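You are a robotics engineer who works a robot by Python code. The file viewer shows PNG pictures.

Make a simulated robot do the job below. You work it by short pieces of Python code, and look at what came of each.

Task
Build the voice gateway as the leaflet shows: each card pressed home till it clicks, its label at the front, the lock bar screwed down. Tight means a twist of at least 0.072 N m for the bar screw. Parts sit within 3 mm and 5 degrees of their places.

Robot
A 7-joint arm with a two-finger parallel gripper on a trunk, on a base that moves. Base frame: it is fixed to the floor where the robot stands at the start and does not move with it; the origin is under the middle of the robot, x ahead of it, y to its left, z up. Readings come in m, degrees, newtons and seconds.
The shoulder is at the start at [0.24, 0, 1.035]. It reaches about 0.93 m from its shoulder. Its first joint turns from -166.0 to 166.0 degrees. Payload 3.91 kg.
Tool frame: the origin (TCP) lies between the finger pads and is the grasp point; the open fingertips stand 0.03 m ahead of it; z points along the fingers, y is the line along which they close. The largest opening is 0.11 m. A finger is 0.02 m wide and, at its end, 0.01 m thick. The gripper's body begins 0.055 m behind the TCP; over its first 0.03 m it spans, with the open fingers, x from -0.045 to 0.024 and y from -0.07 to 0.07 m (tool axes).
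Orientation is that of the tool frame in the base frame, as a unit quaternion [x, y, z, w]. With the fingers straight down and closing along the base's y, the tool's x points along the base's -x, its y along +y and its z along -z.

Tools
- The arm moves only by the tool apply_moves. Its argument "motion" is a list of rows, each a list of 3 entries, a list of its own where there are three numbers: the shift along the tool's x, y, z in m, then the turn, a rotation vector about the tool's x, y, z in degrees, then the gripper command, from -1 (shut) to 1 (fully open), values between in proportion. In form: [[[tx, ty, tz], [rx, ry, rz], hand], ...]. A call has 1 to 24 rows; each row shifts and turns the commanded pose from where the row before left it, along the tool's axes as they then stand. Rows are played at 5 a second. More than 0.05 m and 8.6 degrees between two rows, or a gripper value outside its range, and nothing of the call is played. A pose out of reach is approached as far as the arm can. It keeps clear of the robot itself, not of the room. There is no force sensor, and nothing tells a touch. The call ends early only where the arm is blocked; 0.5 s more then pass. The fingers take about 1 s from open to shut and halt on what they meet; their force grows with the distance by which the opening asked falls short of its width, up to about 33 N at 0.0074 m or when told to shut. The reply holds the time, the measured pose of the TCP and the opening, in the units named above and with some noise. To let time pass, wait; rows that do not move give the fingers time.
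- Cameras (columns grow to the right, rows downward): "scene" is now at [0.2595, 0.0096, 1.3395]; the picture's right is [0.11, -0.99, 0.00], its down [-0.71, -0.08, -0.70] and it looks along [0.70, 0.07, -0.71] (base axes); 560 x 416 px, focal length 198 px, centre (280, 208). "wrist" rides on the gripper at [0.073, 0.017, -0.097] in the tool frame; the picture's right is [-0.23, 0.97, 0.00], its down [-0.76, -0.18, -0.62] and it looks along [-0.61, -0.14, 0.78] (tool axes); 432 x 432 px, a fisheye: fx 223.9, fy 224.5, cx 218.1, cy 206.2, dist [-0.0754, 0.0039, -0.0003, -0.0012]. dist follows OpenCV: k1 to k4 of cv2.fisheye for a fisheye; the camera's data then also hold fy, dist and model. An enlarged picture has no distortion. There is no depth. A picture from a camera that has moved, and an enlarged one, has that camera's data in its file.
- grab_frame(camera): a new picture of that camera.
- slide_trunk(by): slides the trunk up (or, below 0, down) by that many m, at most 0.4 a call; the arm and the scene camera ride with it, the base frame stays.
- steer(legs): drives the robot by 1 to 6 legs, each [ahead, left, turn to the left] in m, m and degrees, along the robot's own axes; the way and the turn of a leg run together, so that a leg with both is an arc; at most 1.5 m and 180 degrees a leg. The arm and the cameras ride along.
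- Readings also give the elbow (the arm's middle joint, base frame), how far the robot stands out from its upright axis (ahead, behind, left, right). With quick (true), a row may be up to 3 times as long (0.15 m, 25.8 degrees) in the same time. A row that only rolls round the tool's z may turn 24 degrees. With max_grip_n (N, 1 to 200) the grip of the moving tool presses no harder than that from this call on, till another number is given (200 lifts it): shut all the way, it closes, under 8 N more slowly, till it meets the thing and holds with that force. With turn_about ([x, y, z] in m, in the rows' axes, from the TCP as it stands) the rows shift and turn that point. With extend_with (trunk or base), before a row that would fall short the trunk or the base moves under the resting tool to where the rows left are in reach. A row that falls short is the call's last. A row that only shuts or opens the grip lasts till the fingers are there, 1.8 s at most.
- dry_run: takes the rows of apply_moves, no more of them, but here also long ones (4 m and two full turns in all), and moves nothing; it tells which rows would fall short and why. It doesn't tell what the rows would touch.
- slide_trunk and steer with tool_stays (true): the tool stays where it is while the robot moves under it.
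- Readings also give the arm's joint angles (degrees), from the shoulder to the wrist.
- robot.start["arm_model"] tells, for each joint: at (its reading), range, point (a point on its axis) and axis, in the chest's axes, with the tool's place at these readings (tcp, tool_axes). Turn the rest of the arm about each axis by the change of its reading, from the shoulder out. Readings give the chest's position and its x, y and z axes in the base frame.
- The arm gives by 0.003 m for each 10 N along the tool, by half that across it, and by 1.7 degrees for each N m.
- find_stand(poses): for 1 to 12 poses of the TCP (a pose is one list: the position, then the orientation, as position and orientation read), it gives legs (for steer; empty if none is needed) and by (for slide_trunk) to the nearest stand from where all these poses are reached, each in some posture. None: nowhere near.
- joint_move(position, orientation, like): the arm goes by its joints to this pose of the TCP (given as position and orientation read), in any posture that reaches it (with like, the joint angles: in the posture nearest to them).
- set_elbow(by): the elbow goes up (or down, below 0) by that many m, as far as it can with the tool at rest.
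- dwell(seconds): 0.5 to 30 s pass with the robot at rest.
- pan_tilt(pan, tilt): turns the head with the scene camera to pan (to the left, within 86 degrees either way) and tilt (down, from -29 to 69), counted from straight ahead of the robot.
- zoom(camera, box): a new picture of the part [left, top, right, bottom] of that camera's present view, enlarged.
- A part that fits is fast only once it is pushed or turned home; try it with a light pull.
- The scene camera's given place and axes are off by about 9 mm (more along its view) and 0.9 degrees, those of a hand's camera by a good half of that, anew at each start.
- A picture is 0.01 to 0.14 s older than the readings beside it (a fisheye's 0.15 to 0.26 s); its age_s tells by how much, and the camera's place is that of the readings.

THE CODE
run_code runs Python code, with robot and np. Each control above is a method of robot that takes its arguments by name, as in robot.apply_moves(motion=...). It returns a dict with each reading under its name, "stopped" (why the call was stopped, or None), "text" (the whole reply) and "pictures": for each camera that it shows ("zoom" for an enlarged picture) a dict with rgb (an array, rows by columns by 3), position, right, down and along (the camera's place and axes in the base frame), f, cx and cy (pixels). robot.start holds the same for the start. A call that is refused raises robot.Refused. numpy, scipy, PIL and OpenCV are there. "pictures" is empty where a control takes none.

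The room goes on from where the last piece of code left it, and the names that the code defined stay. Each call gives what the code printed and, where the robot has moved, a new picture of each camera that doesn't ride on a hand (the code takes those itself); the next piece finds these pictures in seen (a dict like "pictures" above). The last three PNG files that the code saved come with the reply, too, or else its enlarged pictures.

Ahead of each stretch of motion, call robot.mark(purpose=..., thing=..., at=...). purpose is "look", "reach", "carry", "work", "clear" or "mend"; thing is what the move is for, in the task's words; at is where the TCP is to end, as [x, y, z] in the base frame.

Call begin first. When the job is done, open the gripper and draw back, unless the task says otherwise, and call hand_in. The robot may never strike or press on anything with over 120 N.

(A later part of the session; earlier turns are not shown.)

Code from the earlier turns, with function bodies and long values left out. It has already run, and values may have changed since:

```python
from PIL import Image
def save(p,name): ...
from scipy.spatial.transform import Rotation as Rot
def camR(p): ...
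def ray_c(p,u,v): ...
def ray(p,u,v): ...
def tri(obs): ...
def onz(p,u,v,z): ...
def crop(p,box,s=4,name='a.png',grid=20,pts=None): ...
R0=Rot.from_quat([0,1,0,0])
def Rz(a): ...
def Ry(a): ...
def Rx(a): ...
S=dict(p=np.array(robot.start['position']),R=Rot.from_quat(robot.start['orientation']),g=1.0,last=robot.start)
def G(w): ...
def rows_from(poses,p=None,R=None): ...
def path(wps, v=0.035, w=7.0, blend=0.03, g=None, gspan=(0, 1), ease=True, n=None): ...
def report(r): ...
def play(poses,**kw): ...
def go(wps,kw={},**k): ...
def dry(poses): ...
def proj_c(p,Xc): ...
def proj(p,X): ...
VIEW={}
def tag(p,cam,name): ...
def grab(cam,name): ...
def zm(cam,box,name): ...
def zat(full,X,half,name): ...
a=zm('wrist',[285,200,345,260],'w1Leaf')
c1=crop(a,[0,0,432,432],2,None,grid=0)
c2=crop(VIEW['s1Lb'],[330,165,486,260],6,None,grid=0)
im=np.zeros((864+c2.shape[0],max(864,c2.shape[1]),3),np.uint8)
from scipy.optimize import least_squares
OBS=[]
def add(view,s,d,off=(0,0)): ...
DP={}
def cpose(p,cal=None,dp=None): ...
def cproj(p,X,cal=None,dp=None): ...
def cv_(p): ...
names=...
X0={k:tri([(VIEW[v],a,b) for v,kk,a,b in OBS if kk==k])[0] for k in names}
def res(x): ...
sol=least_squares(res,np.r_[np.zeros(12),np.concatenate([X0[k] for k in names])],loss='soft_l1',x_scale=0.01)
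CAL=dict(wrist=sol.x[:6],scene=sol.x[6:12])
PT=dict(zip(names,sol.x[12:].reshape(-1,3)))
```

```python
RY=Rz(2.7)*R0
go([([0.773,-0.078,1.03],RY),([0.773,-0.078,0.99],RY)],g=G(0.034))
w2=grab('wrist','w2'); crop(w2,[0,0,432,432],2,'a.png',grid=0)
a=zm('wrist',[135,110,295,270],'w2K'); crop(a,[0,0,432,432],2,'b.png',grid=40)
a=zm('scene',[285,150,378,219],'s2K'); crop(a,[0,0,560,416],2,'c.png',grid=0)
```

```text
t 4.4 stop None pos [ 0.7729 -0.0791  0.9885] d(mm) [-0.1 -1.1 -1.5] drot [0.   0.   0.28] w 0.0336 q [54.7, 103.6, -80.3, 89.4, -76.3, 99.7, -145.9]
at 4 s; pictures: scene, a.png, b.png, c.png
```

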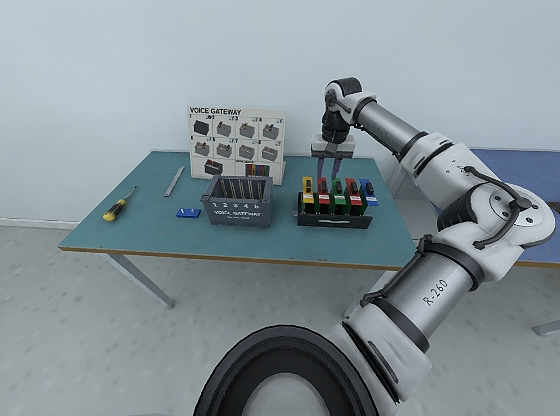

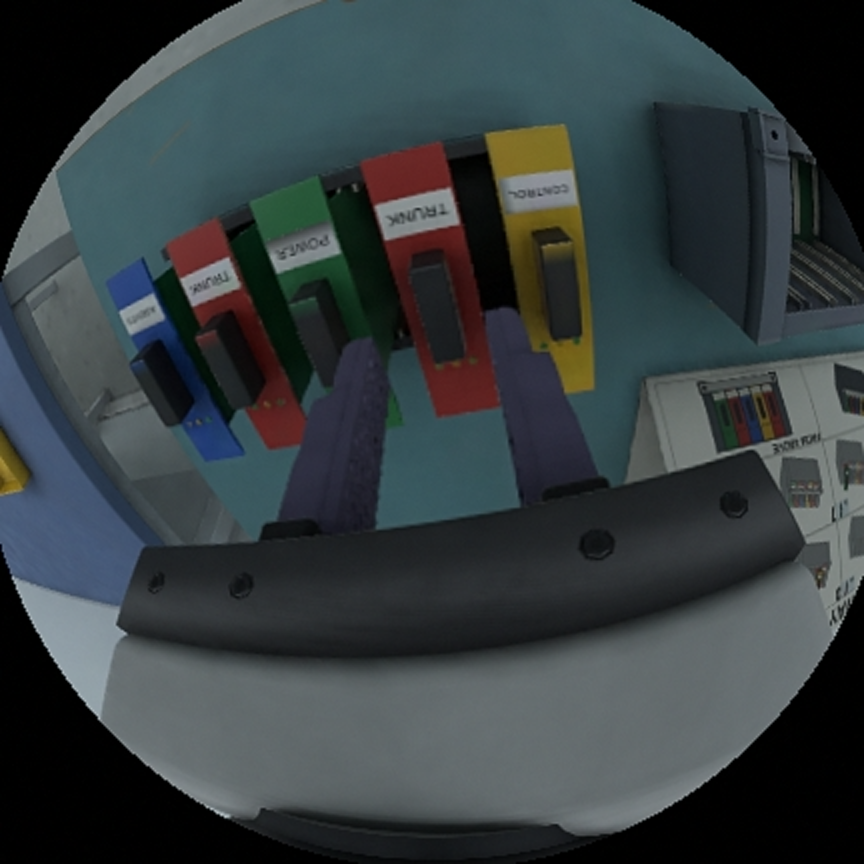

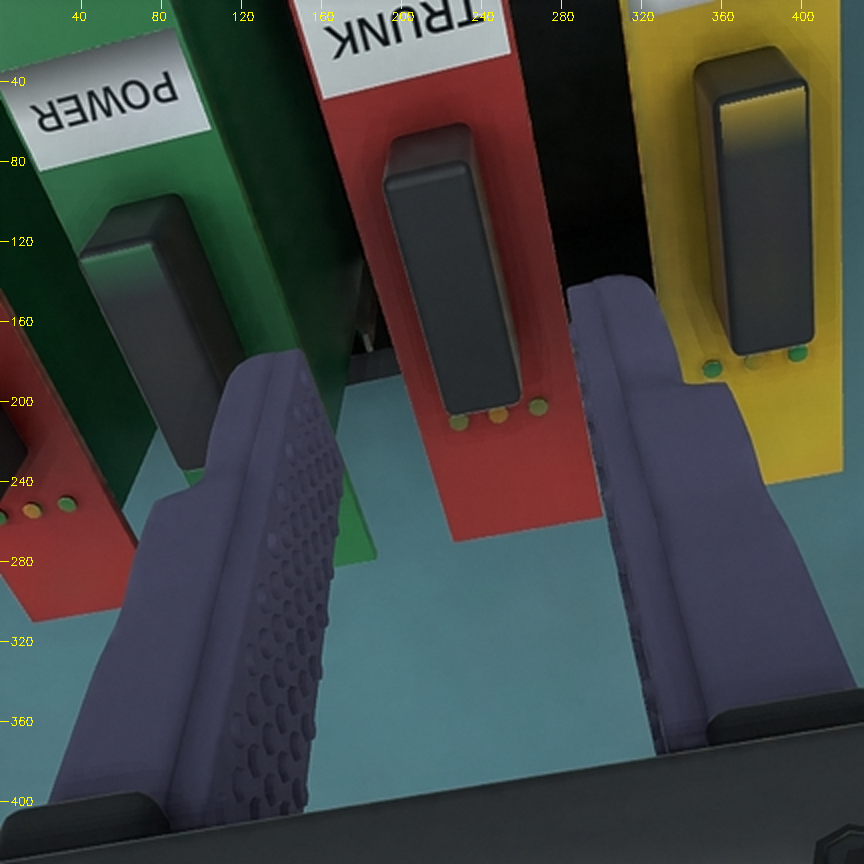

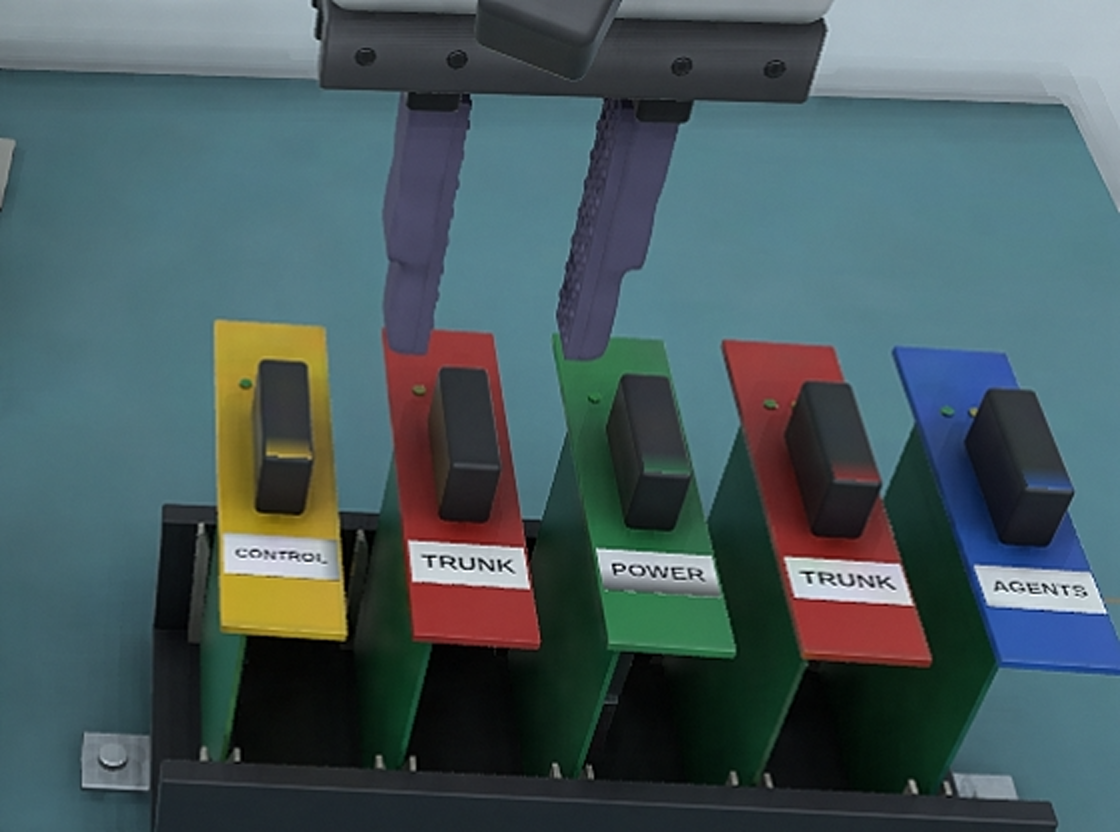

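```python
a=zm('wrist',[165,55,305,195],'w2A'); crop(a,[0,0,432,432],2,'a.png',grid=40)
a=zm('wrist',[45,85,200,240],'w2B'); crop(a,[0,0,432,432],2,'b.png',grid=40)
a=zm('wrist',[315,40,432,180],'w2C'); crop(a,[0,0,432,432],2,'c.png',grid=40)
zm('wrist',[160,140,280,260],'w2F'); zm('scene',[192,162,285,231],'s2C'); zm('scene',[285,160,378,229],'s2K2');
```

```text
at 4 s; pictures: a.png, b.png, c.png
```

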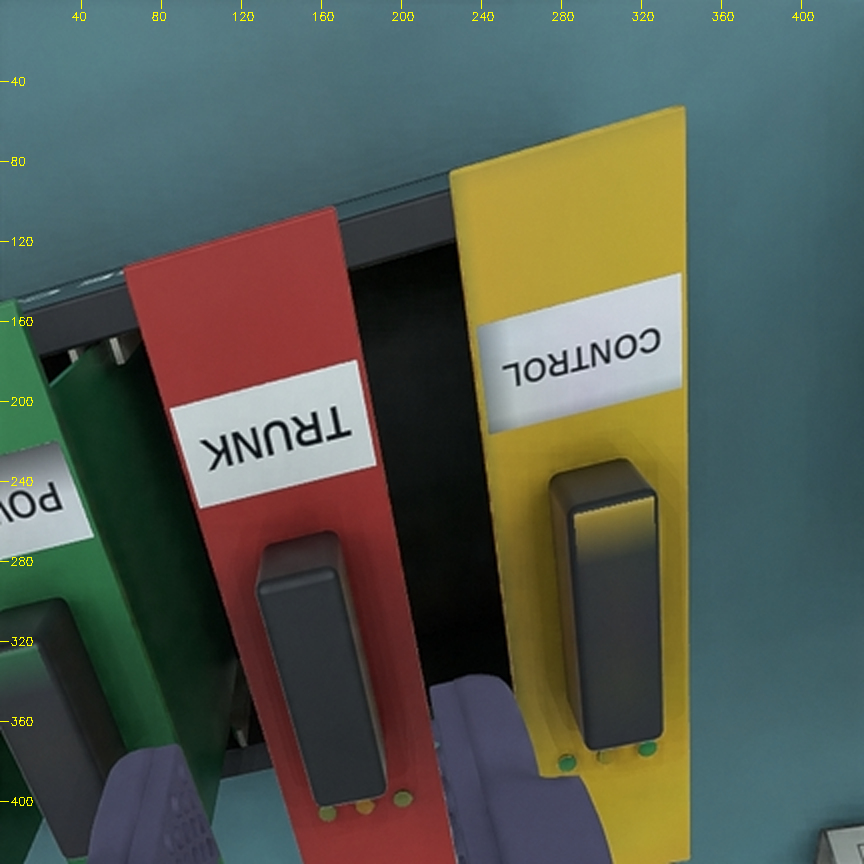

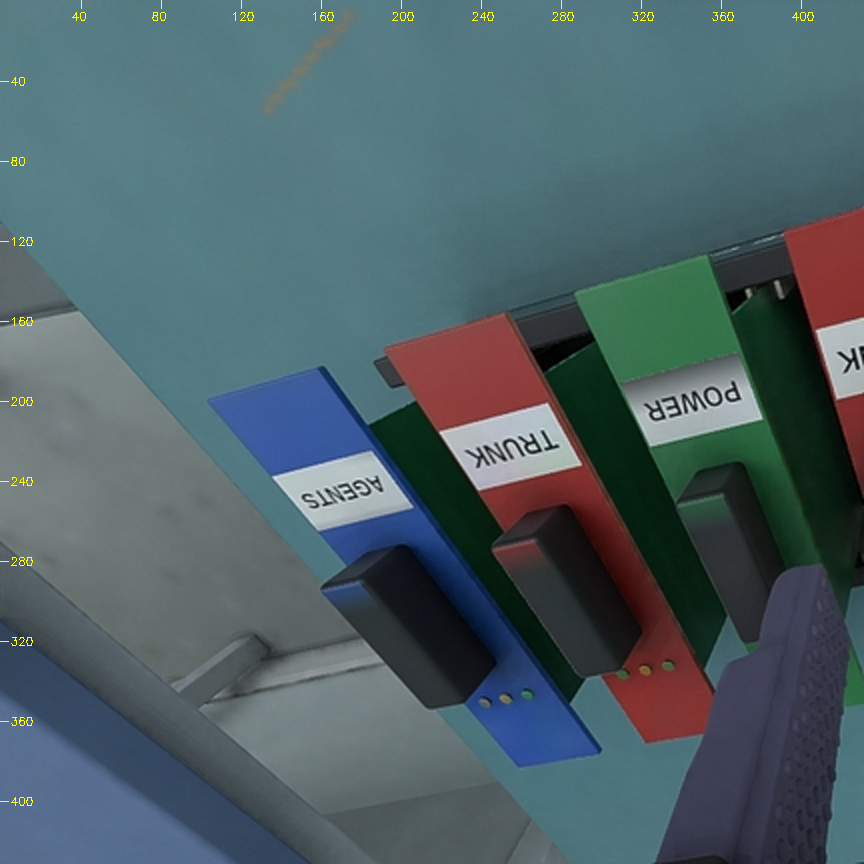

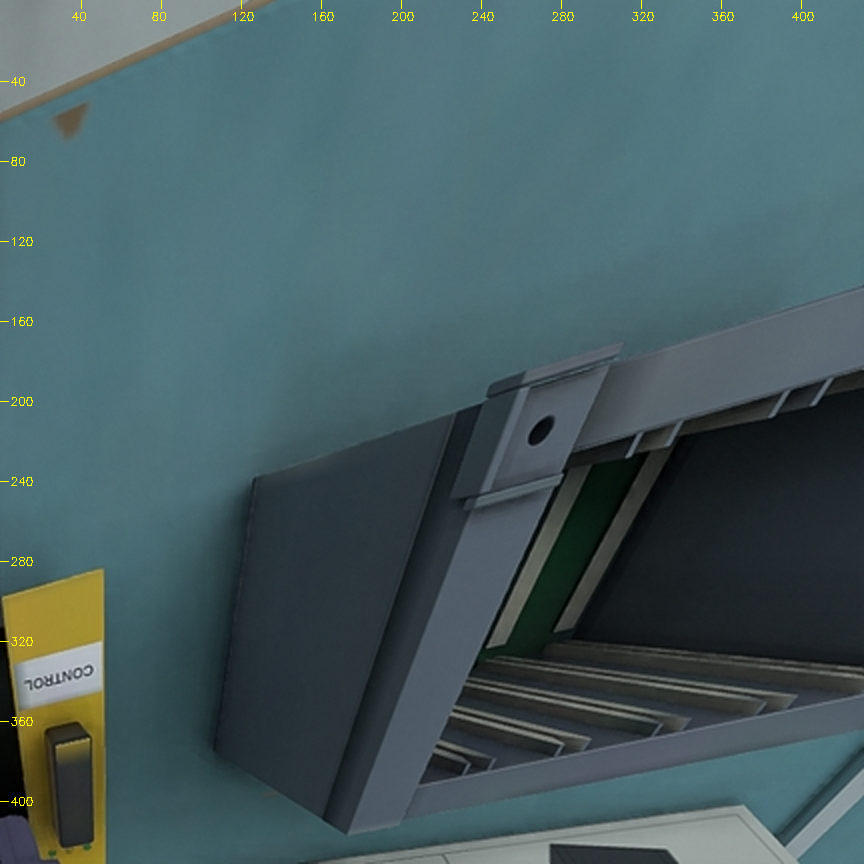

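```python
add('w2A',2,dict(yFL=(685,108),yFR=(449,174),rFL=(335,209),rFR=(125,270),yl1=(681,273),yl2=(682,388),rl1=(357,360),rl2=(377,465),rl3=(200,508),rl4=(170,409),rled=(403,799),yled=(647,748)))
add('w2K',2,dict(rBL=(602,517),rBR=(454,541),yBL=(843,470),gBL=(373,560)))
add('w2B',2,dict(gFL=(708,255),gFR=(575,293),qFL=(507,314),qFR=(385,348),bFL=(321,367),bFR=(208,400),bBL=(599,753),bBR=(521,767),qBR=(646,743),qled=(668,665),bled=(528,694),bl1=(372,451),bl2=(413,508),bl3=(319,530),bl4=(273,477),ql1=(548,403),ql2=(582,464),ql3=(482,490),ql4=(441,431)))
add('w2C',2,dict(hR=(541,431),cbR=(254,478),tBRo=(348,834),tBRi=(401,823)))
add('s1Lb',2,dict(tBRi=(922,501),tBRo=(995,503)))
add('s1K',2,dict(rled=(419,267),yled=(245,261),qled=(771,281),bled=(948,288),rl1=(411,456),rl2=(407,418),rl3=(526,423),rl4=(531,467-0),bl1=(985,485),bl2=(974,441),ql1=(794,476),ql2=(785,432),ql3=(903,438),ql4=(914,484)))
add('w1K',2,dict(qled=(415,568),bled=(311,591),yled=(756,492),bFR=(97,427),bl1=(203,450),bl2=(229,481),bl3=(158,498),bl4=(133,467),ql1=(323,420),ql2=(344,452),ql3=(269,469),ql4=(247,438)))
OBS=[o for o in OBS if not (o[0]=='s1K' and o[1] in('rl1','rl4'))]
# fingertip inner corners on the camera's side: (view, sign of tool y, opening, u, v)
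FT=[('w2K',1,0.0336,568/2,287/2),('w2K',-1,0.0336,299/2,349/2),('s2K',1,0.0336,428/2,353/2),('s2K',-1,0.0336,563/2,358/2)]
def BA(verbose=True):
    global CAL,DP,PT,TIP
    key=lambda v:(VIEW[v]['cam'],VIEW[v]['stand'] if VIEW[v]['cam']=='wrist' else tuple(np.round(VIEW[v]['position'],2)))
    names=sorted({o[1] for o in OBS if len({key(x[0]) for x in OBS if x[1]==o[1]})>1})
    st=sorted({VIEW[o[0]]['stand'] for o in OBS if VIEW[o[0]]['cam']=='wrist'})
    X0=[PT[k] if k in PT else tri([(cv_(VIEW[v]),a,b) for v,kk,a,b in OBS if kk==k])[0] for k in names]
    byv={}
    for v,k,a,b in OBS:
        if k in names: byv.setdefault(v,[]).append((names.index(k),a,b))
    byv={v:(np.array([i for i,_,_ in l]),np.array([[a,b] for _,a,b in l])) for v,l in byv.items()}
    n0=14+6*len(st)
    def res(x):
        cal=dict(wrist=x[:6],scene=x[6:12]); dp=dict(zip(st,x[14:n0].reshape(-1,6))); P=x[n0:].reshape(-1,3); r=[]
        for v,(ii,uv) in byv.items(): r.append((cproj(VIEW[v],P[ii],cal,dp)-uv).ravel()/0.7)
        for v,s,w,a,b in FT:
            p=VIEW[v]; X=p['tp']+Rot.from_quat(p['tq']).apply([x[12],s*w/2,x[13]])
            r.append((cproj(p,X,cal,{})[0]-[a,b])/1.5)
        r+=[x[:3]/0.003,x[3:6]/0.006,x[6:9]/0.006,x[9:12]/0.01,[(x[12]-0.009)/0.002,(x[13]-0.03)/0.001]]
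        for d in dp.values(): r+=[d[:3]/0.0003,d[3:]/0.0015]
        return np.concatenate(r)
    sol=least_squares(res,np.r_[CAL['wrist'],CAL['scene'],0.009,0.03,np.zeros(6*len(st)),np.concatenate(X0)],loss='soft_l1',x_scale=0.01)
    x=sol.x; CAL=dict(wrist=x[:6],scene=x[6:12]); DP=dict(zip(st,x[14:n0].reshape(-1,6))); PT=dict(zip(names,x[n0:].reshape(-1,3))); TIP=x[12:14]
    print(CAL,'tip',TIP,'rms',np.sqrt(np.mean(sol.fun**2))); print(DP)
    for v,k,a,b in OBS:
        if k in PT:
            e=cproj(VIEW[v],PT[k])[0]-[a,b]
            if np.linalg.norm(e)>2: print('out',v,k,e)
    for v,s,w,a,b in FT:
        p=VIEW[v]; X=p['tp']+Rot.from_quat(p['tq']).apply([x[12],s*w/2,x[13]]); print('ft',v,s,cproj(p,X,CAL,{})[0]-[a,b])
    if verbose:
        for k in names: print(k,PT[k])
BA()
```

```text
{'wrist': array([ 0.0011, -0.0005,  0.0053,  0.0044, -0.0001,  0.0137]), 'scene': array([ 0.0002, -0.0022, -0.0004, -0.0177, -0.0022, -0.0032])} tip [0.0098 0.0298] rms 0.7669657998409118
{0: array([ 0.0001, -0.    , -0.0001, -0.0004, -0.0003,  0.0014]), 1: array([-0.0004, -0.    ,  0.0001,  0.0019,  0.0004, -0.0032]), 2: array([ 0.0002,  0.    ,  0.    , -0.0007,  0.0001,  0.0001])}
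out w1K rFL [-2.0616 -0.6219]
out w2B ql3 [-3.4802  0.2868]
out w1K bl3 [ 2.5828 -0.4709]
ft w2K 1 [-3.5589  0.6335]
ft w2K -1 [ 6.0123 -1.9189]
ft s2K 1 [ 1.0696 -0.5695]
ft s2K -1 [-0.9869 -0.6668]
bBL [ 0.8478 -0.2083  0.9066]
bBR [ 0.8497 -0.2407  0.9058]
bFL [ 0.7171 -0.2138  0.9066]
bFR [ 0.7186 -0.2463  0.9064]
barA [0.818  0.5474 0.7836]
barB [1.0099 0.5717 0.7835]
bl1 [ 0.7368 -0.2138  0.9079]
bl2 [ 0.7527 -0.2133  0.9085]
bl3 [ 0.7534 -0.2422  0.9092]
bl4 [ 0.7386 -0.2457  0.9065]
bled [ 0.8178 -0.218   0.908 ]
bolt [0.7708 0.0111 0.7856]
cbL [0.6837 0.3084 0.7813]
cbR [0.6917 0.0927 0.7844]
gBL [ 0.8443 -0.1097  0.906 ]
gFL [ 0.7129 -0.115   0.9059]
gFR [ 0.7142 -0.147   0.9061]
hL [0.6936 0.2981 0.9051]
hR [0.701  0.104  0.9066]
qBR [ 0.8476 -0.1912  0.9056]
qFL [ 0.7152 -0.1645  0.9059]
qFR [ 0.7164 -0.1967  0.9058]
ql1 [ 0.7349 -0.1642  0.9074]
ql2 [ 0.7503 -0.1633  0.9086]
ql3 [ 0.7515 -0.1944  0.9084]
ql4 [ 0.7363 -0.1954  0.9065]
qled [ 0.8154 -0.1683  0.908 ]
rBL [ 0.8422 -0.0593  0.9056]
rBR [ 0.8429 -0.0915  0.9055]
rFL [ 0.7108 -0.0647  0.906 ]
rFR [ 0.7122 -0.0972  0.906 ]
rl2 [ 0.7463 -0.064   0.9073]
rl3 [ 0.7472 -0.0949  0.9079]
rled [ 0.8116 -0.0687  0.9073]
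scA [0.7245 0.431  0.8004]
tBLi [0.8202 0.293  0.9031]
tBLo [0.8149 0.3123 0.9061]
tBRi [0.8246 0.1206 0.9056]
tBRo [0.8257 0.0987 0.9059]
yBL [ 0.8391 -0.0093  0.9064]
yBR [ 0.8417 -0.0422  0.9044]
yFL [ 0.7086 -0.0148  0.9054]
yFR [ 0.7098 -0.0478  0.9053]
yled [ 0.8096 -0.0188  0.9067]
at 4 s; pictures: none, as the robot has not moved
```

```python
def mosaic(ims,name,cols=2):
    h=max(i.shape[0] for i in ims); w=max(i.shape[1] for i in ims); rows=(len(ims)+cols-1)//cols
    M=np.zeros((h*rows,w*cols,3),np.uint8)
    for k,i in enumerate(ims): M[(k//cols)*h:(k//cols)*h+i.shape[0],(k%cols)*w:(k%cols)*w+i.shape[1]]=i
    Image.fromarray(M).save(name)
crop(VIEW['w1Cc'],[0,0,432,432],2,'a.png',grid=40); crop(VIEW['w1Cb'],[0,0,432,432],2,'b.png',grid=40); crop(VIEW['s2C'],[40,60,520,330],2,'c.png',grid=40)
```

```text
at 4 s; pictures: a.png, b.png, c.png
```

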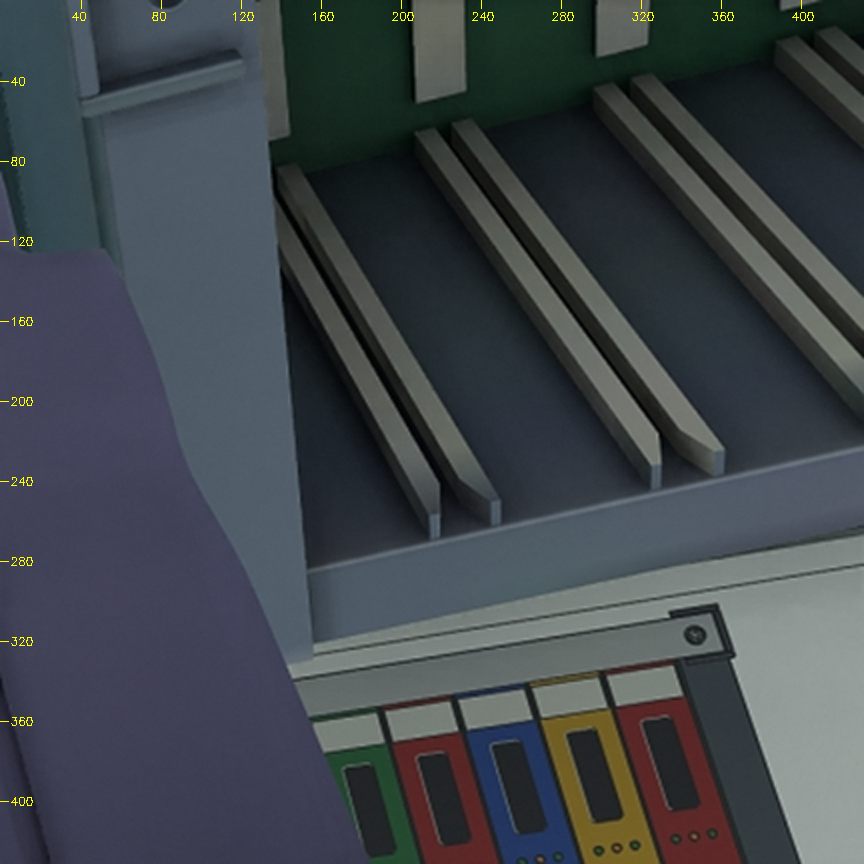

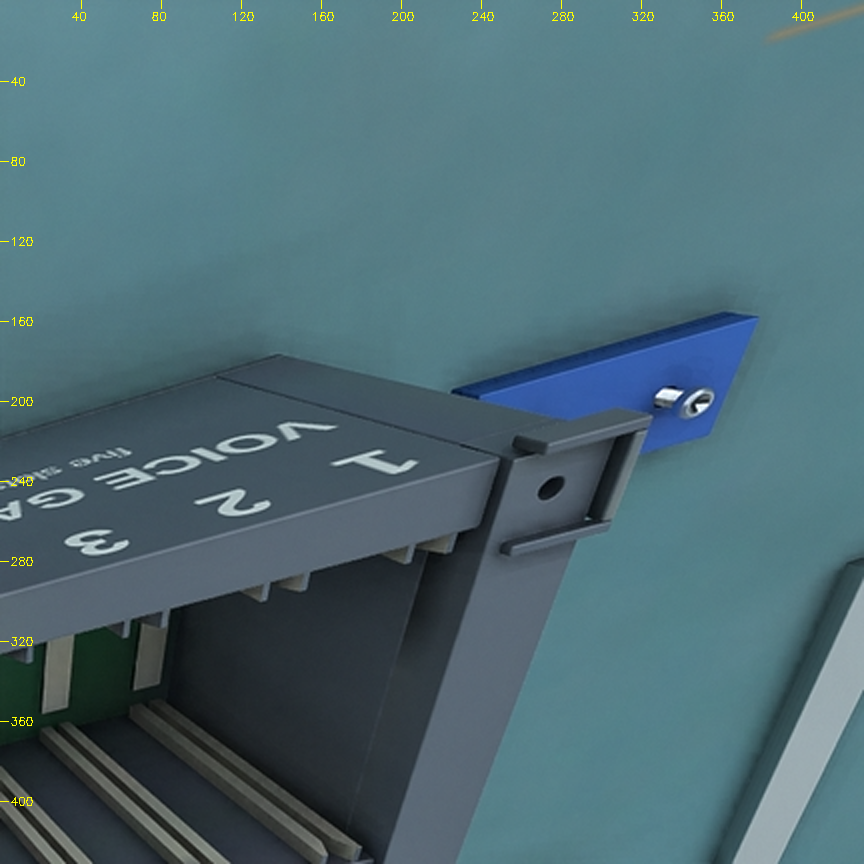

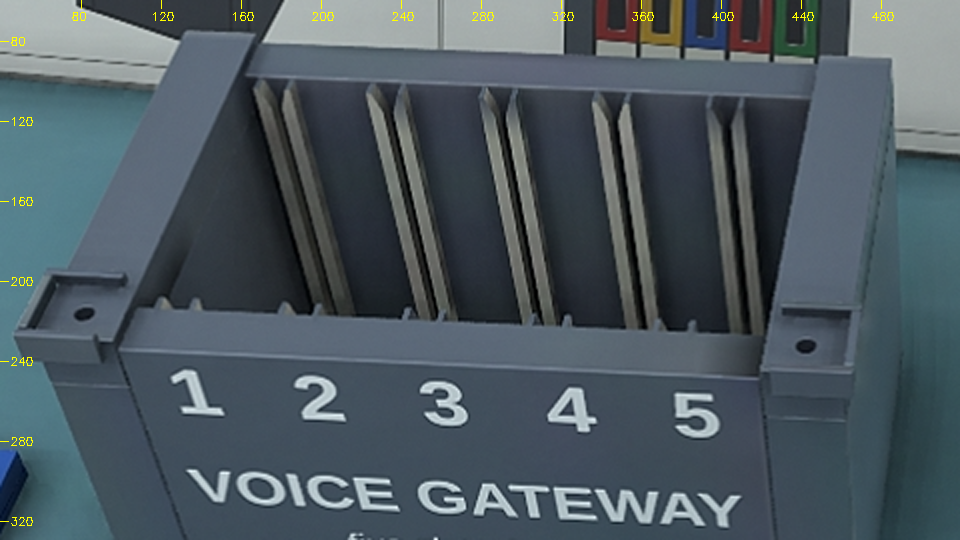

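```python
add('w1Cc',2,dict(B5R=(434,514),B5L=(497,500),B4R=(656,464),B4L=(720,450),W5R=(434,538),W5L=(497,525),W4R=(656,488),W4L=(720,475),tBRi=(313,657)))
add('w1Cb',2,dict(F1L=(452,552),F1R=(411,562),F2L=(306,590),F2R=(267,600),F3L=(166,627),F3R=(127,637),F4L=(30,662),B1L=(358,848),B1R=(323,856),hL=(551,488),cbL=(281,354),scA=(699,403)))
add('s2C',2,dict(F1L=(162,297),F1R=(196,299),F2L=(285,302),F2R=(318,304),F3L=(409,308),F3R=(443,310),F4L=(533,313),F4R=(568,315),F5L=(659,319),F5R=(693,321),W1L=(259,80),W1R=(290,81),W3L=(484,88),W3R=(514,89),W5L=(711,96),W5R=(741,98),hL=(84,314),hR=(806,346)),off=(40,60))
add('w2C',2,dict(F5R=(630,457),F5L=(670,445),F4R=(774,417),F4L=(815,405),B5R=(470,762),B5L=(494,759),B4R=(563,742),B4L=(589,738),B3R=(661,723),B3L=(690,719),B2R=(765,703),B2L=(797,696)))
MP=dict(cx=0.6973,cy=0.201,cz=0.906,cyaw=0.045,Hh=0.097,uF=0.011,uB=0.112,uW=0.116,zR=-0.004,v0=0.01,P=0.034,m=0.0045,uT=0.123,vi=0.086,vo=0.107,
        kyaw=0.045,kz=0.906,L=0.131,W=0.0325,tipx=0.0098,tipy=0.001,tipz=0.03)
for c in 'yrgqb':
    MP[c+'x']=float(PT[c+'FL'][0]+0.066); MP[c+'y']=float(PT[c+'FL'][1]-0.0133)
def chas(m,u,v,z=0):
    c,s=np.cos(m['cyaw']),np.sin(m['cyaw']); return np.array([m['cx']+c*u-s*v,m['cy']+s*u+c*v,m['cz']+z])
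def model(m):
    D=dict(hL=chas(m,0,m['Hh']),hR=chas(m,0,-m['Hh']),tBLi=chas(m,m['uT'],m['vi']),tBLo=chas(m,m['uT'],m['vo']),tBRi=chas(m,m['uT'],-m['vi']),tBRo=chas(m,m['uT'],-m['vo']))
    for i in range(1,6):
        for a,u in (('F',m['uF']),('B',m['uB']),('W',m['uW'])):
            for b,s in (('L',1),('R',-1)): D[f'{a}{i}{b}']=chas(m,u,m['v0']+(3-i)*m['P']+s*m['m'],m['zR'])
    c,s=np.cos(m['kyaw']),np.sin(m['kyaw'])
    for k in 'yrgqb':
        for n,(a,b) in dict(FL=(-1,1),FR=(-1,-1),BL=(1,1),BR=(1,-1)).items():
            u,v=a*m['L']/2,b*m['W']/2; D[k+n]=np.array([m[k+'x']+c*u-s*v,m[k+'y']+s*u+c*v,m['kz']])
    return D
def BA(verbose=True):
    global CAL,DP,PT,MP
    key=lambda v:(VIEW[v]['cam'],VIEW[v]['stand'] if VIEW[v]['cam']=='wrist' else tuple(np.round(VIEW[v]['position'],2)))
    mk=list(MP); mn=list(model(MP))
    names=sorted({o[1] for o in OBS if o[1] not in mn and len({key(x[0]) for x in OBS if x[1]==o[1]})>1})
    st=sorted({VIEW[o[0]]['stand'] for o in OBS if VIEW[o[0]]['cam']=='wrist'})
    X0=[PT[k] if k in PT else tri([(cv_(VIEW[v]),a,b) for v,kk,a,b in OBS if kk==k])[0] for k in names]
    alln=names+mn; byv={}
    for v,k,a,b in OBS:
        if k in alln: byv.setdefault(v,[]).append((alln.index(k),a,b))
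    byv={v:(np.array([i for i,_,_ in l]),np.array([[a,b] for _,a,b in l])) for v,l in byv.items()}
    n1=12+len(mk); n0=n1+6*len(st)
    def res(x):
        cal=dict(wrist=x[:6],scene=x[6:12]); m=dict(zip(mk,x[12:n1])); dp=dict(zip(st,x[n1:n0].reshape(-1,6))); P=np.r_[x[n0:].reshape(-1,3),np.array(list(model(m).values()))]; r=[]
        for v,(ii,uv) in byv.items(): r.append((cproj(VIEW[v],P[ii],cal,dp)-uv).ravel()/0.7)
        for v,s,w,a,b in FT:
            p=VIEW[v]; X=p['tp']+Rot.from_quat(p['tq']).apply([m['tipx'],s*(w/2+m['tipy']),m['tipz']])
            r.append((cproj(p,X,cal,{})[0]-[a,b])/1.0)
        r+=[x[:3]/0.003,x[3:6]/0.006,x[6:9]/0.006,x[9:12]/0.01,[(m['tipx']-0.009)/0.001,(m['tipz']-0.03)/0.001]]
        for d in dp.values(): r+=[d[:3]/0.0003,d[3:]/0.0015]
        return np.concatenate(r)
    sol=least_squares(res,np.r_[CAL['wrist'],CAL['scene'],list(MP.values()),np.zeros(6*len(st)),np.concatenate(X0)],loss='soft_l1',x_scale=0.01)
    x=sol.x; CAL=dict(wrist=x[:6],scene=x[6:12]); MP=dict(zip(mk,x[12:n1])); DP=dict(zip(st,x[n1:n0].reshape(-1,6))); PT=dict(zip(names,x[n0:].reshape(-1,3))); PT.update(model(MP))
    print(CAL,'rms',np.sqrt(np.mean(sol.fun**2))); print(DP); print({k:round(float(v),4) for k,v in MP.items()})
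    for v,k,a,b in OBS:
        if k in PT:
            e=cproj(VIEW[v],PT[k])[0]-[a,b]
            if np.linalg.norm(e)>2: print('out',v,k,e)
    for v,s,w,a,b in FT:
        p=VIEW[v]; X=p['tp']+Rot.from_quat(p['tq']).apply([MP['tipx'],s*(w/2+MP['tipy']),MP['tipz']]); print('ft',v,s,cproj(p,X,CAL,{})[0]-[a,b])
    if verbose:
        for k in names: print(k,PT[k])
BA(False)
def loc(X,c,yaw): return Rz(-np.degrees(yaw)).apply(np.array(X)-c)
rc=np.array([MP['rx'],MP['ry'],MP['kz']])
for n,o in dict(hTFL=[('w2K',233,80.5),('s2K',222,231.5)],hTFR=[('w2K',192,90),('s2K',249,232.5)],hTBL=[('w2K',260.5,201),('s2K',219,184)],hTBR=[('w2K',224,208),('s2K',244,185)],hBFL=[('w2K',234,61),('s2K',220,260)],hBFR=[('w2K',195,69),('s2K',245,261)]).items():
    X,e=tri([(cv_(VIEW[v]),a,b) for v,a,b in o]); print(n,loc(X,rc,MP['kyaw']),e)
```

```text
{'wrist': array([ 0.0011, -0.0003,  0.0045,  0.0015,  0.0025,  0.0185]), 'scene': array([-0.0011, -0.0003, -0.0017, -0.0128, -0.002 ,  0.0016])} rms 0.8123560906778384
{0: array([ 0.0001,  0.    , -0.0002, -0.    ,  0.0004,  0.0017]), 1: array([-0.001 , -0.    ,  0.0001,  0.0016,  0.0001, -0.002 ]), 2: array([ 0.0003, -0.    ,  0.0001, -0.0009, -0.0005, -0.0001])}
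{'cx': 0.6979, 'cy': 0.202, 'cz': 0.9076, 'cyaw': 0.0401, 'Hh': 0.097, 'uF': 0.0119, 'uB': 0.1037, 'uW': 0.1085, 'zR': -0.0038, 'v0': 0.0081, 'P': 0.034, 'm': 0.0048, 'uT': 0.1247, 'vi': 0.0859, 'vo': 0.1076, 'kyaw': 0.0382, 'kz': 0.9059, 'L': 0.132, 'W': 0.0325, 'tipx': 0.0091, 'tipy': 0.0013, 'tipz': 0.0298, 'yx': 0.7757, 'yy': -0.0278, 'rx': 0.7779, 'ry': -0.0777, 'gx': 0.7799, 'gy': -0.128, 'qx': 0.7819, 'qy': -0.1775, 'bx': 0.7839, 'by': -0.2274}
out w2K yBL [-2.3351 -0.2436]
out w2B ql3 [-3.4246  0.2972]
out w1K bl3 [ 2.4116 -0.4671]
ft w2K 1 [-0.3324 -0.0175]
ft w2K -1 [ 0.5816 -0.0565]
ft s2K 1 [-0.9222  0.0944]
ft s2K -1 [ 1.9266 -0.1725]
hTFL [-0.0222  0.0071  0.0223] [0.0012, 0.0012]
hTFR [-0.0228 -0.0062  0.0231] [0.0004, 0.0004]
hTBL [0.0219 0.0061 0.02  ] [0.0001, 0.0001]
hTBR [ 0.0212 -0.0073  0.0206] [0.0003, 0.0003]
hBFL [-0.0217  0.0064  0.0019] [0.0002, 0.0002]
hBFR [-0.0223 -0.0068  0.0025] [0.0003, 0.0003]
at 4 s; pictures: none, as the robot has not moved
```

```python
RK=Rz(1.95)*R0
tg=np.array([MP['rx'],MP['ry']+0.0005,0.940])
go([(tg+[0,0,0.028],RK),(tg,RK)],v=0.014,blend=0.01)
r=play([(S['p'],S['R'],-1.0)])
w3=grab('wrist','w3')
a=zm('wrist',[150,70,310,230],'w3K'); crop(a,[0,0,432,432],2,'a.png',grid=40)
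a=zm('scene',[285,160,378,229],'s3K'); crop(a,[0,0,560,416],2,'b.png',grid=0)
```

```text
t 5.9 stop None pos [ 0.7794 -0.0755  0.9381] d(mm) [ 1.5  1.7 -1.9] drot [-0.    0.11  0.57] w 0.0336 q [54.3, 99.9, -84.0, 90.9, -79.9, 95.9, -144.8]
t 6.9 stop None pos [ 0.7794 -0.0752  0.9382] d(mm) [ 1.5  2.  -1.8] drot [ 0.11  0.12 -0.  ] w 0.0136 q [54.4, 99.9, -84.0, 90.9, -79.9, 95.8, -144.4]
at 7 s; pictures: scene, a.png, b.png
```

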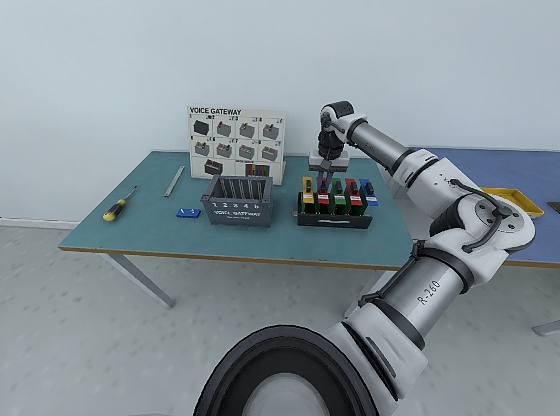

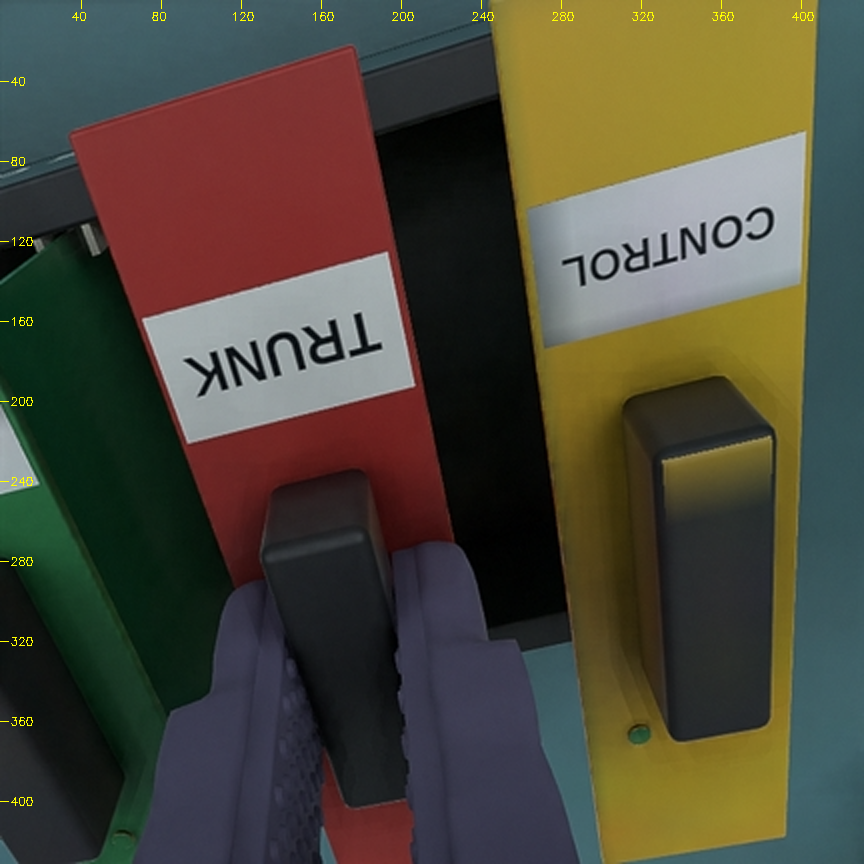

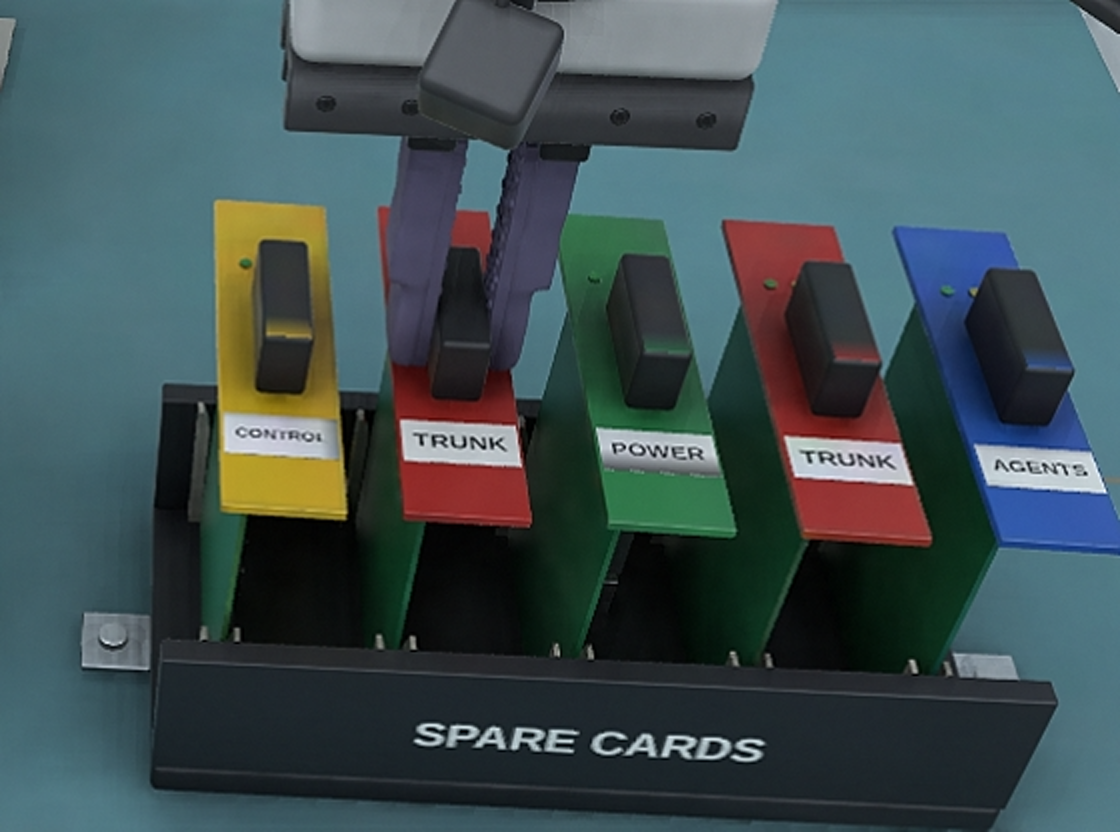

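```python
def slot(i,z): 
    X=chas(MP,(MP['uF']+MP['uB'])/2,(3-i)*MP['P']); X[2]=z; return X
print(slot(1,0))
robot.mark(purpose='carry',thing='red TRUNK card',at=list(slot(1,0.94)))
p0=S['p']+[-0.0005,-0.0015,0]
ps=path([(p0+[0,0,0.008],None),(p0+[0,0,0.05],None)],v=0.014,blend=0.004,ease=False,n=4)
St=dict(S); S['p']=ps[-1][0]
ps+=path([(p0+[0,0,0.165],None),(slot(1,1.105),None),(slot(1,1.085),None)],v=0.035,blend=0.02)
S.update(St)
for q in ps: print(q[0])
dry(ps)
```

```text
[0.7529 0.2722 0.    ]
[ 0.7774 -0.0787  0.9524]
[ 0.7774 -0.0787  0.9649]
[ 0.7774 -0.0787  0.9775]
[ 0.7774 -0.0787  0.99  ]
[ 0.7774 -0.0787  1.0034]
[ 0.7774 -0.0787  1.032 ]
[ 0.7774 -0.0787  1.0655]
[ 0.7772 -0.0762  1.0966]
[ 0.7755 -0.0511  1.105 ]
[ 0.7731 -0.0176  1.105 ]
[0.7708 0.0159 1.105 ]
[0.7685 0.0494 1.105 ]
[0.7661 0.0829 1.105 ]
[0.7638 0.1164 1.105 ]
[0.7614 0.1499 1.105 ]
[0.7591 0.1834 1.105 ]
[0.7567 0.2168 1.105 ]
[0.7544 0.2503 1.105 ]
[0.7529 0.2719 1.0981]
[0.7529 0.2722 1.085 ]
every row is in reach
at 7 s; pictures: scene
```

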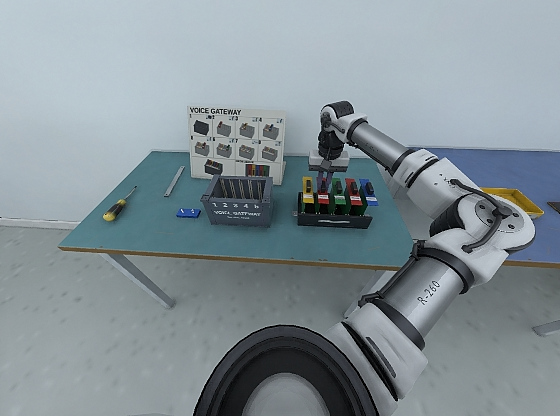

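```python
r=play(ps[:7]+[(p0+[0,0,0.15],S['R'],-1.0),(p0+[0,0,0.162],S['R'],-1.0)])
w4=grab('wrist','w4'); s4=grab('scene','s4')
a=zm('wrist',[150,70,310,230],'w4K'); crop(a,[0,0,432,432],2,'a.png',grid=40)
a=zat(cv_(s4),[0.775,-0.078,1.0],42,'s4K'); crop(a,[0,0,560,416],2,'b.png',grid=0)
```

```text
t 9.2 stop None pos [ 0.777  -0.0774  1.1002] d(mm) [-0.4  1.3 -1.8] drot [ 0.23  0.23 -0.  ] w 0.0 q [50.5, 111.8, -74.6, 77.2, -70.8, 108.9, -149.1]
at 9 s; pictures: scene, a.png, b.png
```

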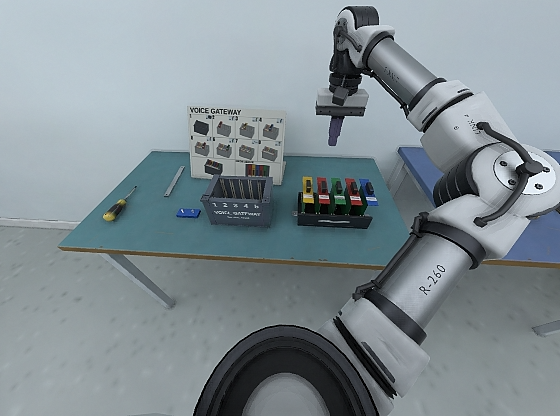

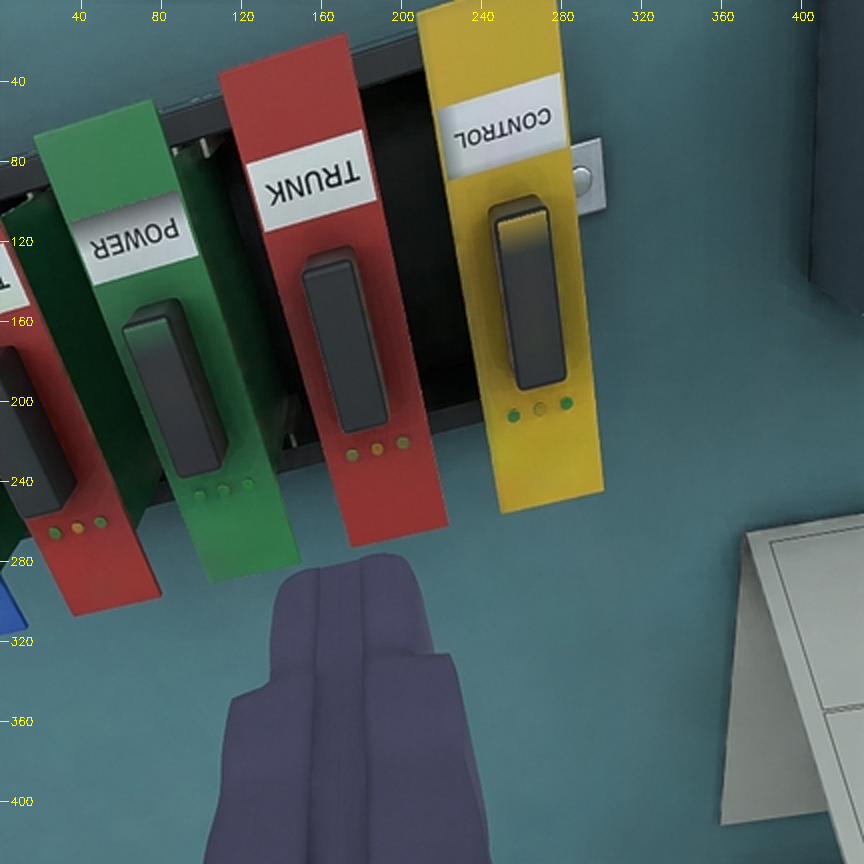

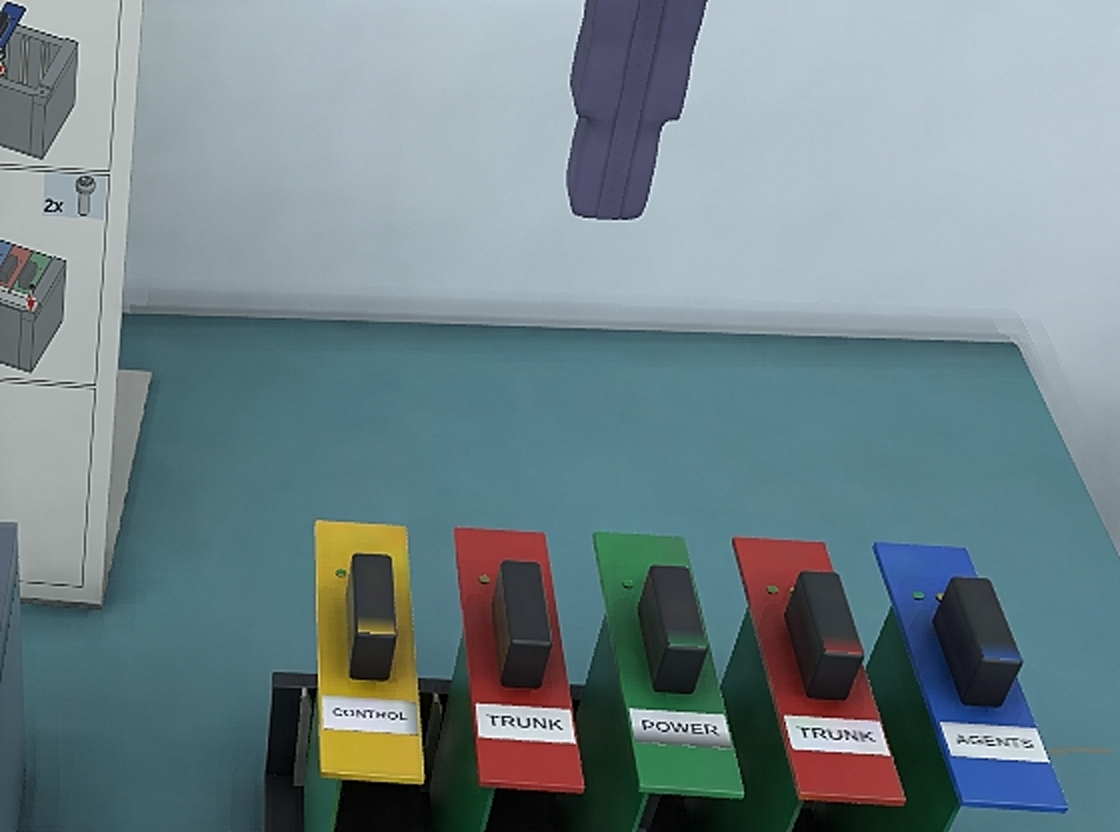

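```python
add('w4K',2,dict(rFL=(346,33),rFR=(219,74),rBL=(449,526),rBR=(351,547),gFL=(154,99),gFR=(34,137),gBL=(299,562),gBR=(210,583),yBL=(604,490),yBR=(501,513),qBL=(160,596),qBR=(75,616),yled=(567,403),rled=(403,442),qled=(101,522),bolt=(580,180)))
v=VIEW['w4K']
for o in OBS:
    if o[0]=='w4K': print(o[1],cproj(v,PT[o[1]])[0]-o[2:], (onz(cv_(v),o[2],o[3],PT[o[1]][2])-PT[o[1]])*1000)
a=zm('scene',[285,165,378,234],'s4K2')
g=np.clip((a['rgb']/255.)**0.5*255,0,255); crop(g,[0,60,560,416],2,'a.png',grid=0)
g=np.clip((VIEW['w4K']['rgb']/255.)**0.45*255,0,255); crop(g,[0,0,320,320],3,'b.png',grid=0)
g=np.clip((VIEW['wz1']['rgb']/255.)**0.5*255,0,255); crop(g,[80,60,400,340],3,'c.png',grid=0)
print(S['last']['text'])
```

```text
rFL [ 0.7889 -1.077 ] [ 0.3288 -0.466   0.    ]
rFR [ 1.1199 -1.5995] [ 0.5056 -0.7354  0.    ]
rBL [-0.5965 -2.209 ] [1.625  0.1552 0.    ]
rBR [ 0.5546 -1.3394] [ 0.8707 -0.5658  0.    ]
gFL [-0.0219 -3.409 ] [ 1.3442 -0.4647  0.    ]
gFR [ 0.4615 -3.5875] [ 1.3955 -0.8698  0.    ]
gBL [ 0.8731 -2.7092] [ 1.817 -1.061  0.   ]
gBR [-0.3935 -2.3347] [ 1.7586 -0.2727  0.    ]
yBL [-1.7587 -2.742 ] [2.1033 1.0229 0.    ]
yBR [-0.3423 -2.3356] [1.6608 0.0353 0.    ]
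qBL [ 1.0318 -3.0871] [ 2.1211 -1.4856  0.    ]
qBR [-0.3055 -2.6731] [ 2.0449 -0.617   0.    ]
yled [-0.4569 -2.9074] [1.7965 0.1479 0.    ]
rled [ 0.4658 -1.7758] [ 1.0286 -0.4763  0.    ]
qled [ 0.092  -3.5634] [ 2.3039 -0.9681  0.    ]
bolt [-0.0047 -4.1586] [ 2.6972 -0.1631  0.    ]
t: 9.2
position: [0.777, -0.0774, 1.1002]
orientation: [-0.017, 1.0, 0.002, -0.002]
gripper_width: 0.0
joint angles: [50.5, 111.8, -74.6, 77.2, -70.8, 108.9, -149.1]
elbow: [0.4754, -0.2339, 1.1777]
joints allow a turn about the tool's z of: [320.0, -20.0]
trunk travel left (down, up): [-0.55, 0.132]
robot x, y, heading: [0.0028, -0.0003, -0.0]
stands out: [0.828, 0.34, 0.34, 0.34]
chest position: [0.1391, -0.0004, 1.0362]
chest axes: [[1.0, 0.0, 0.0], [0.0, 1.0, 0.0], [0.0, 0.0, 1.0]]
head pan, tilt: [6.1, 45.3]
at 9 s; pictures: a.png, b.png, c.png
```

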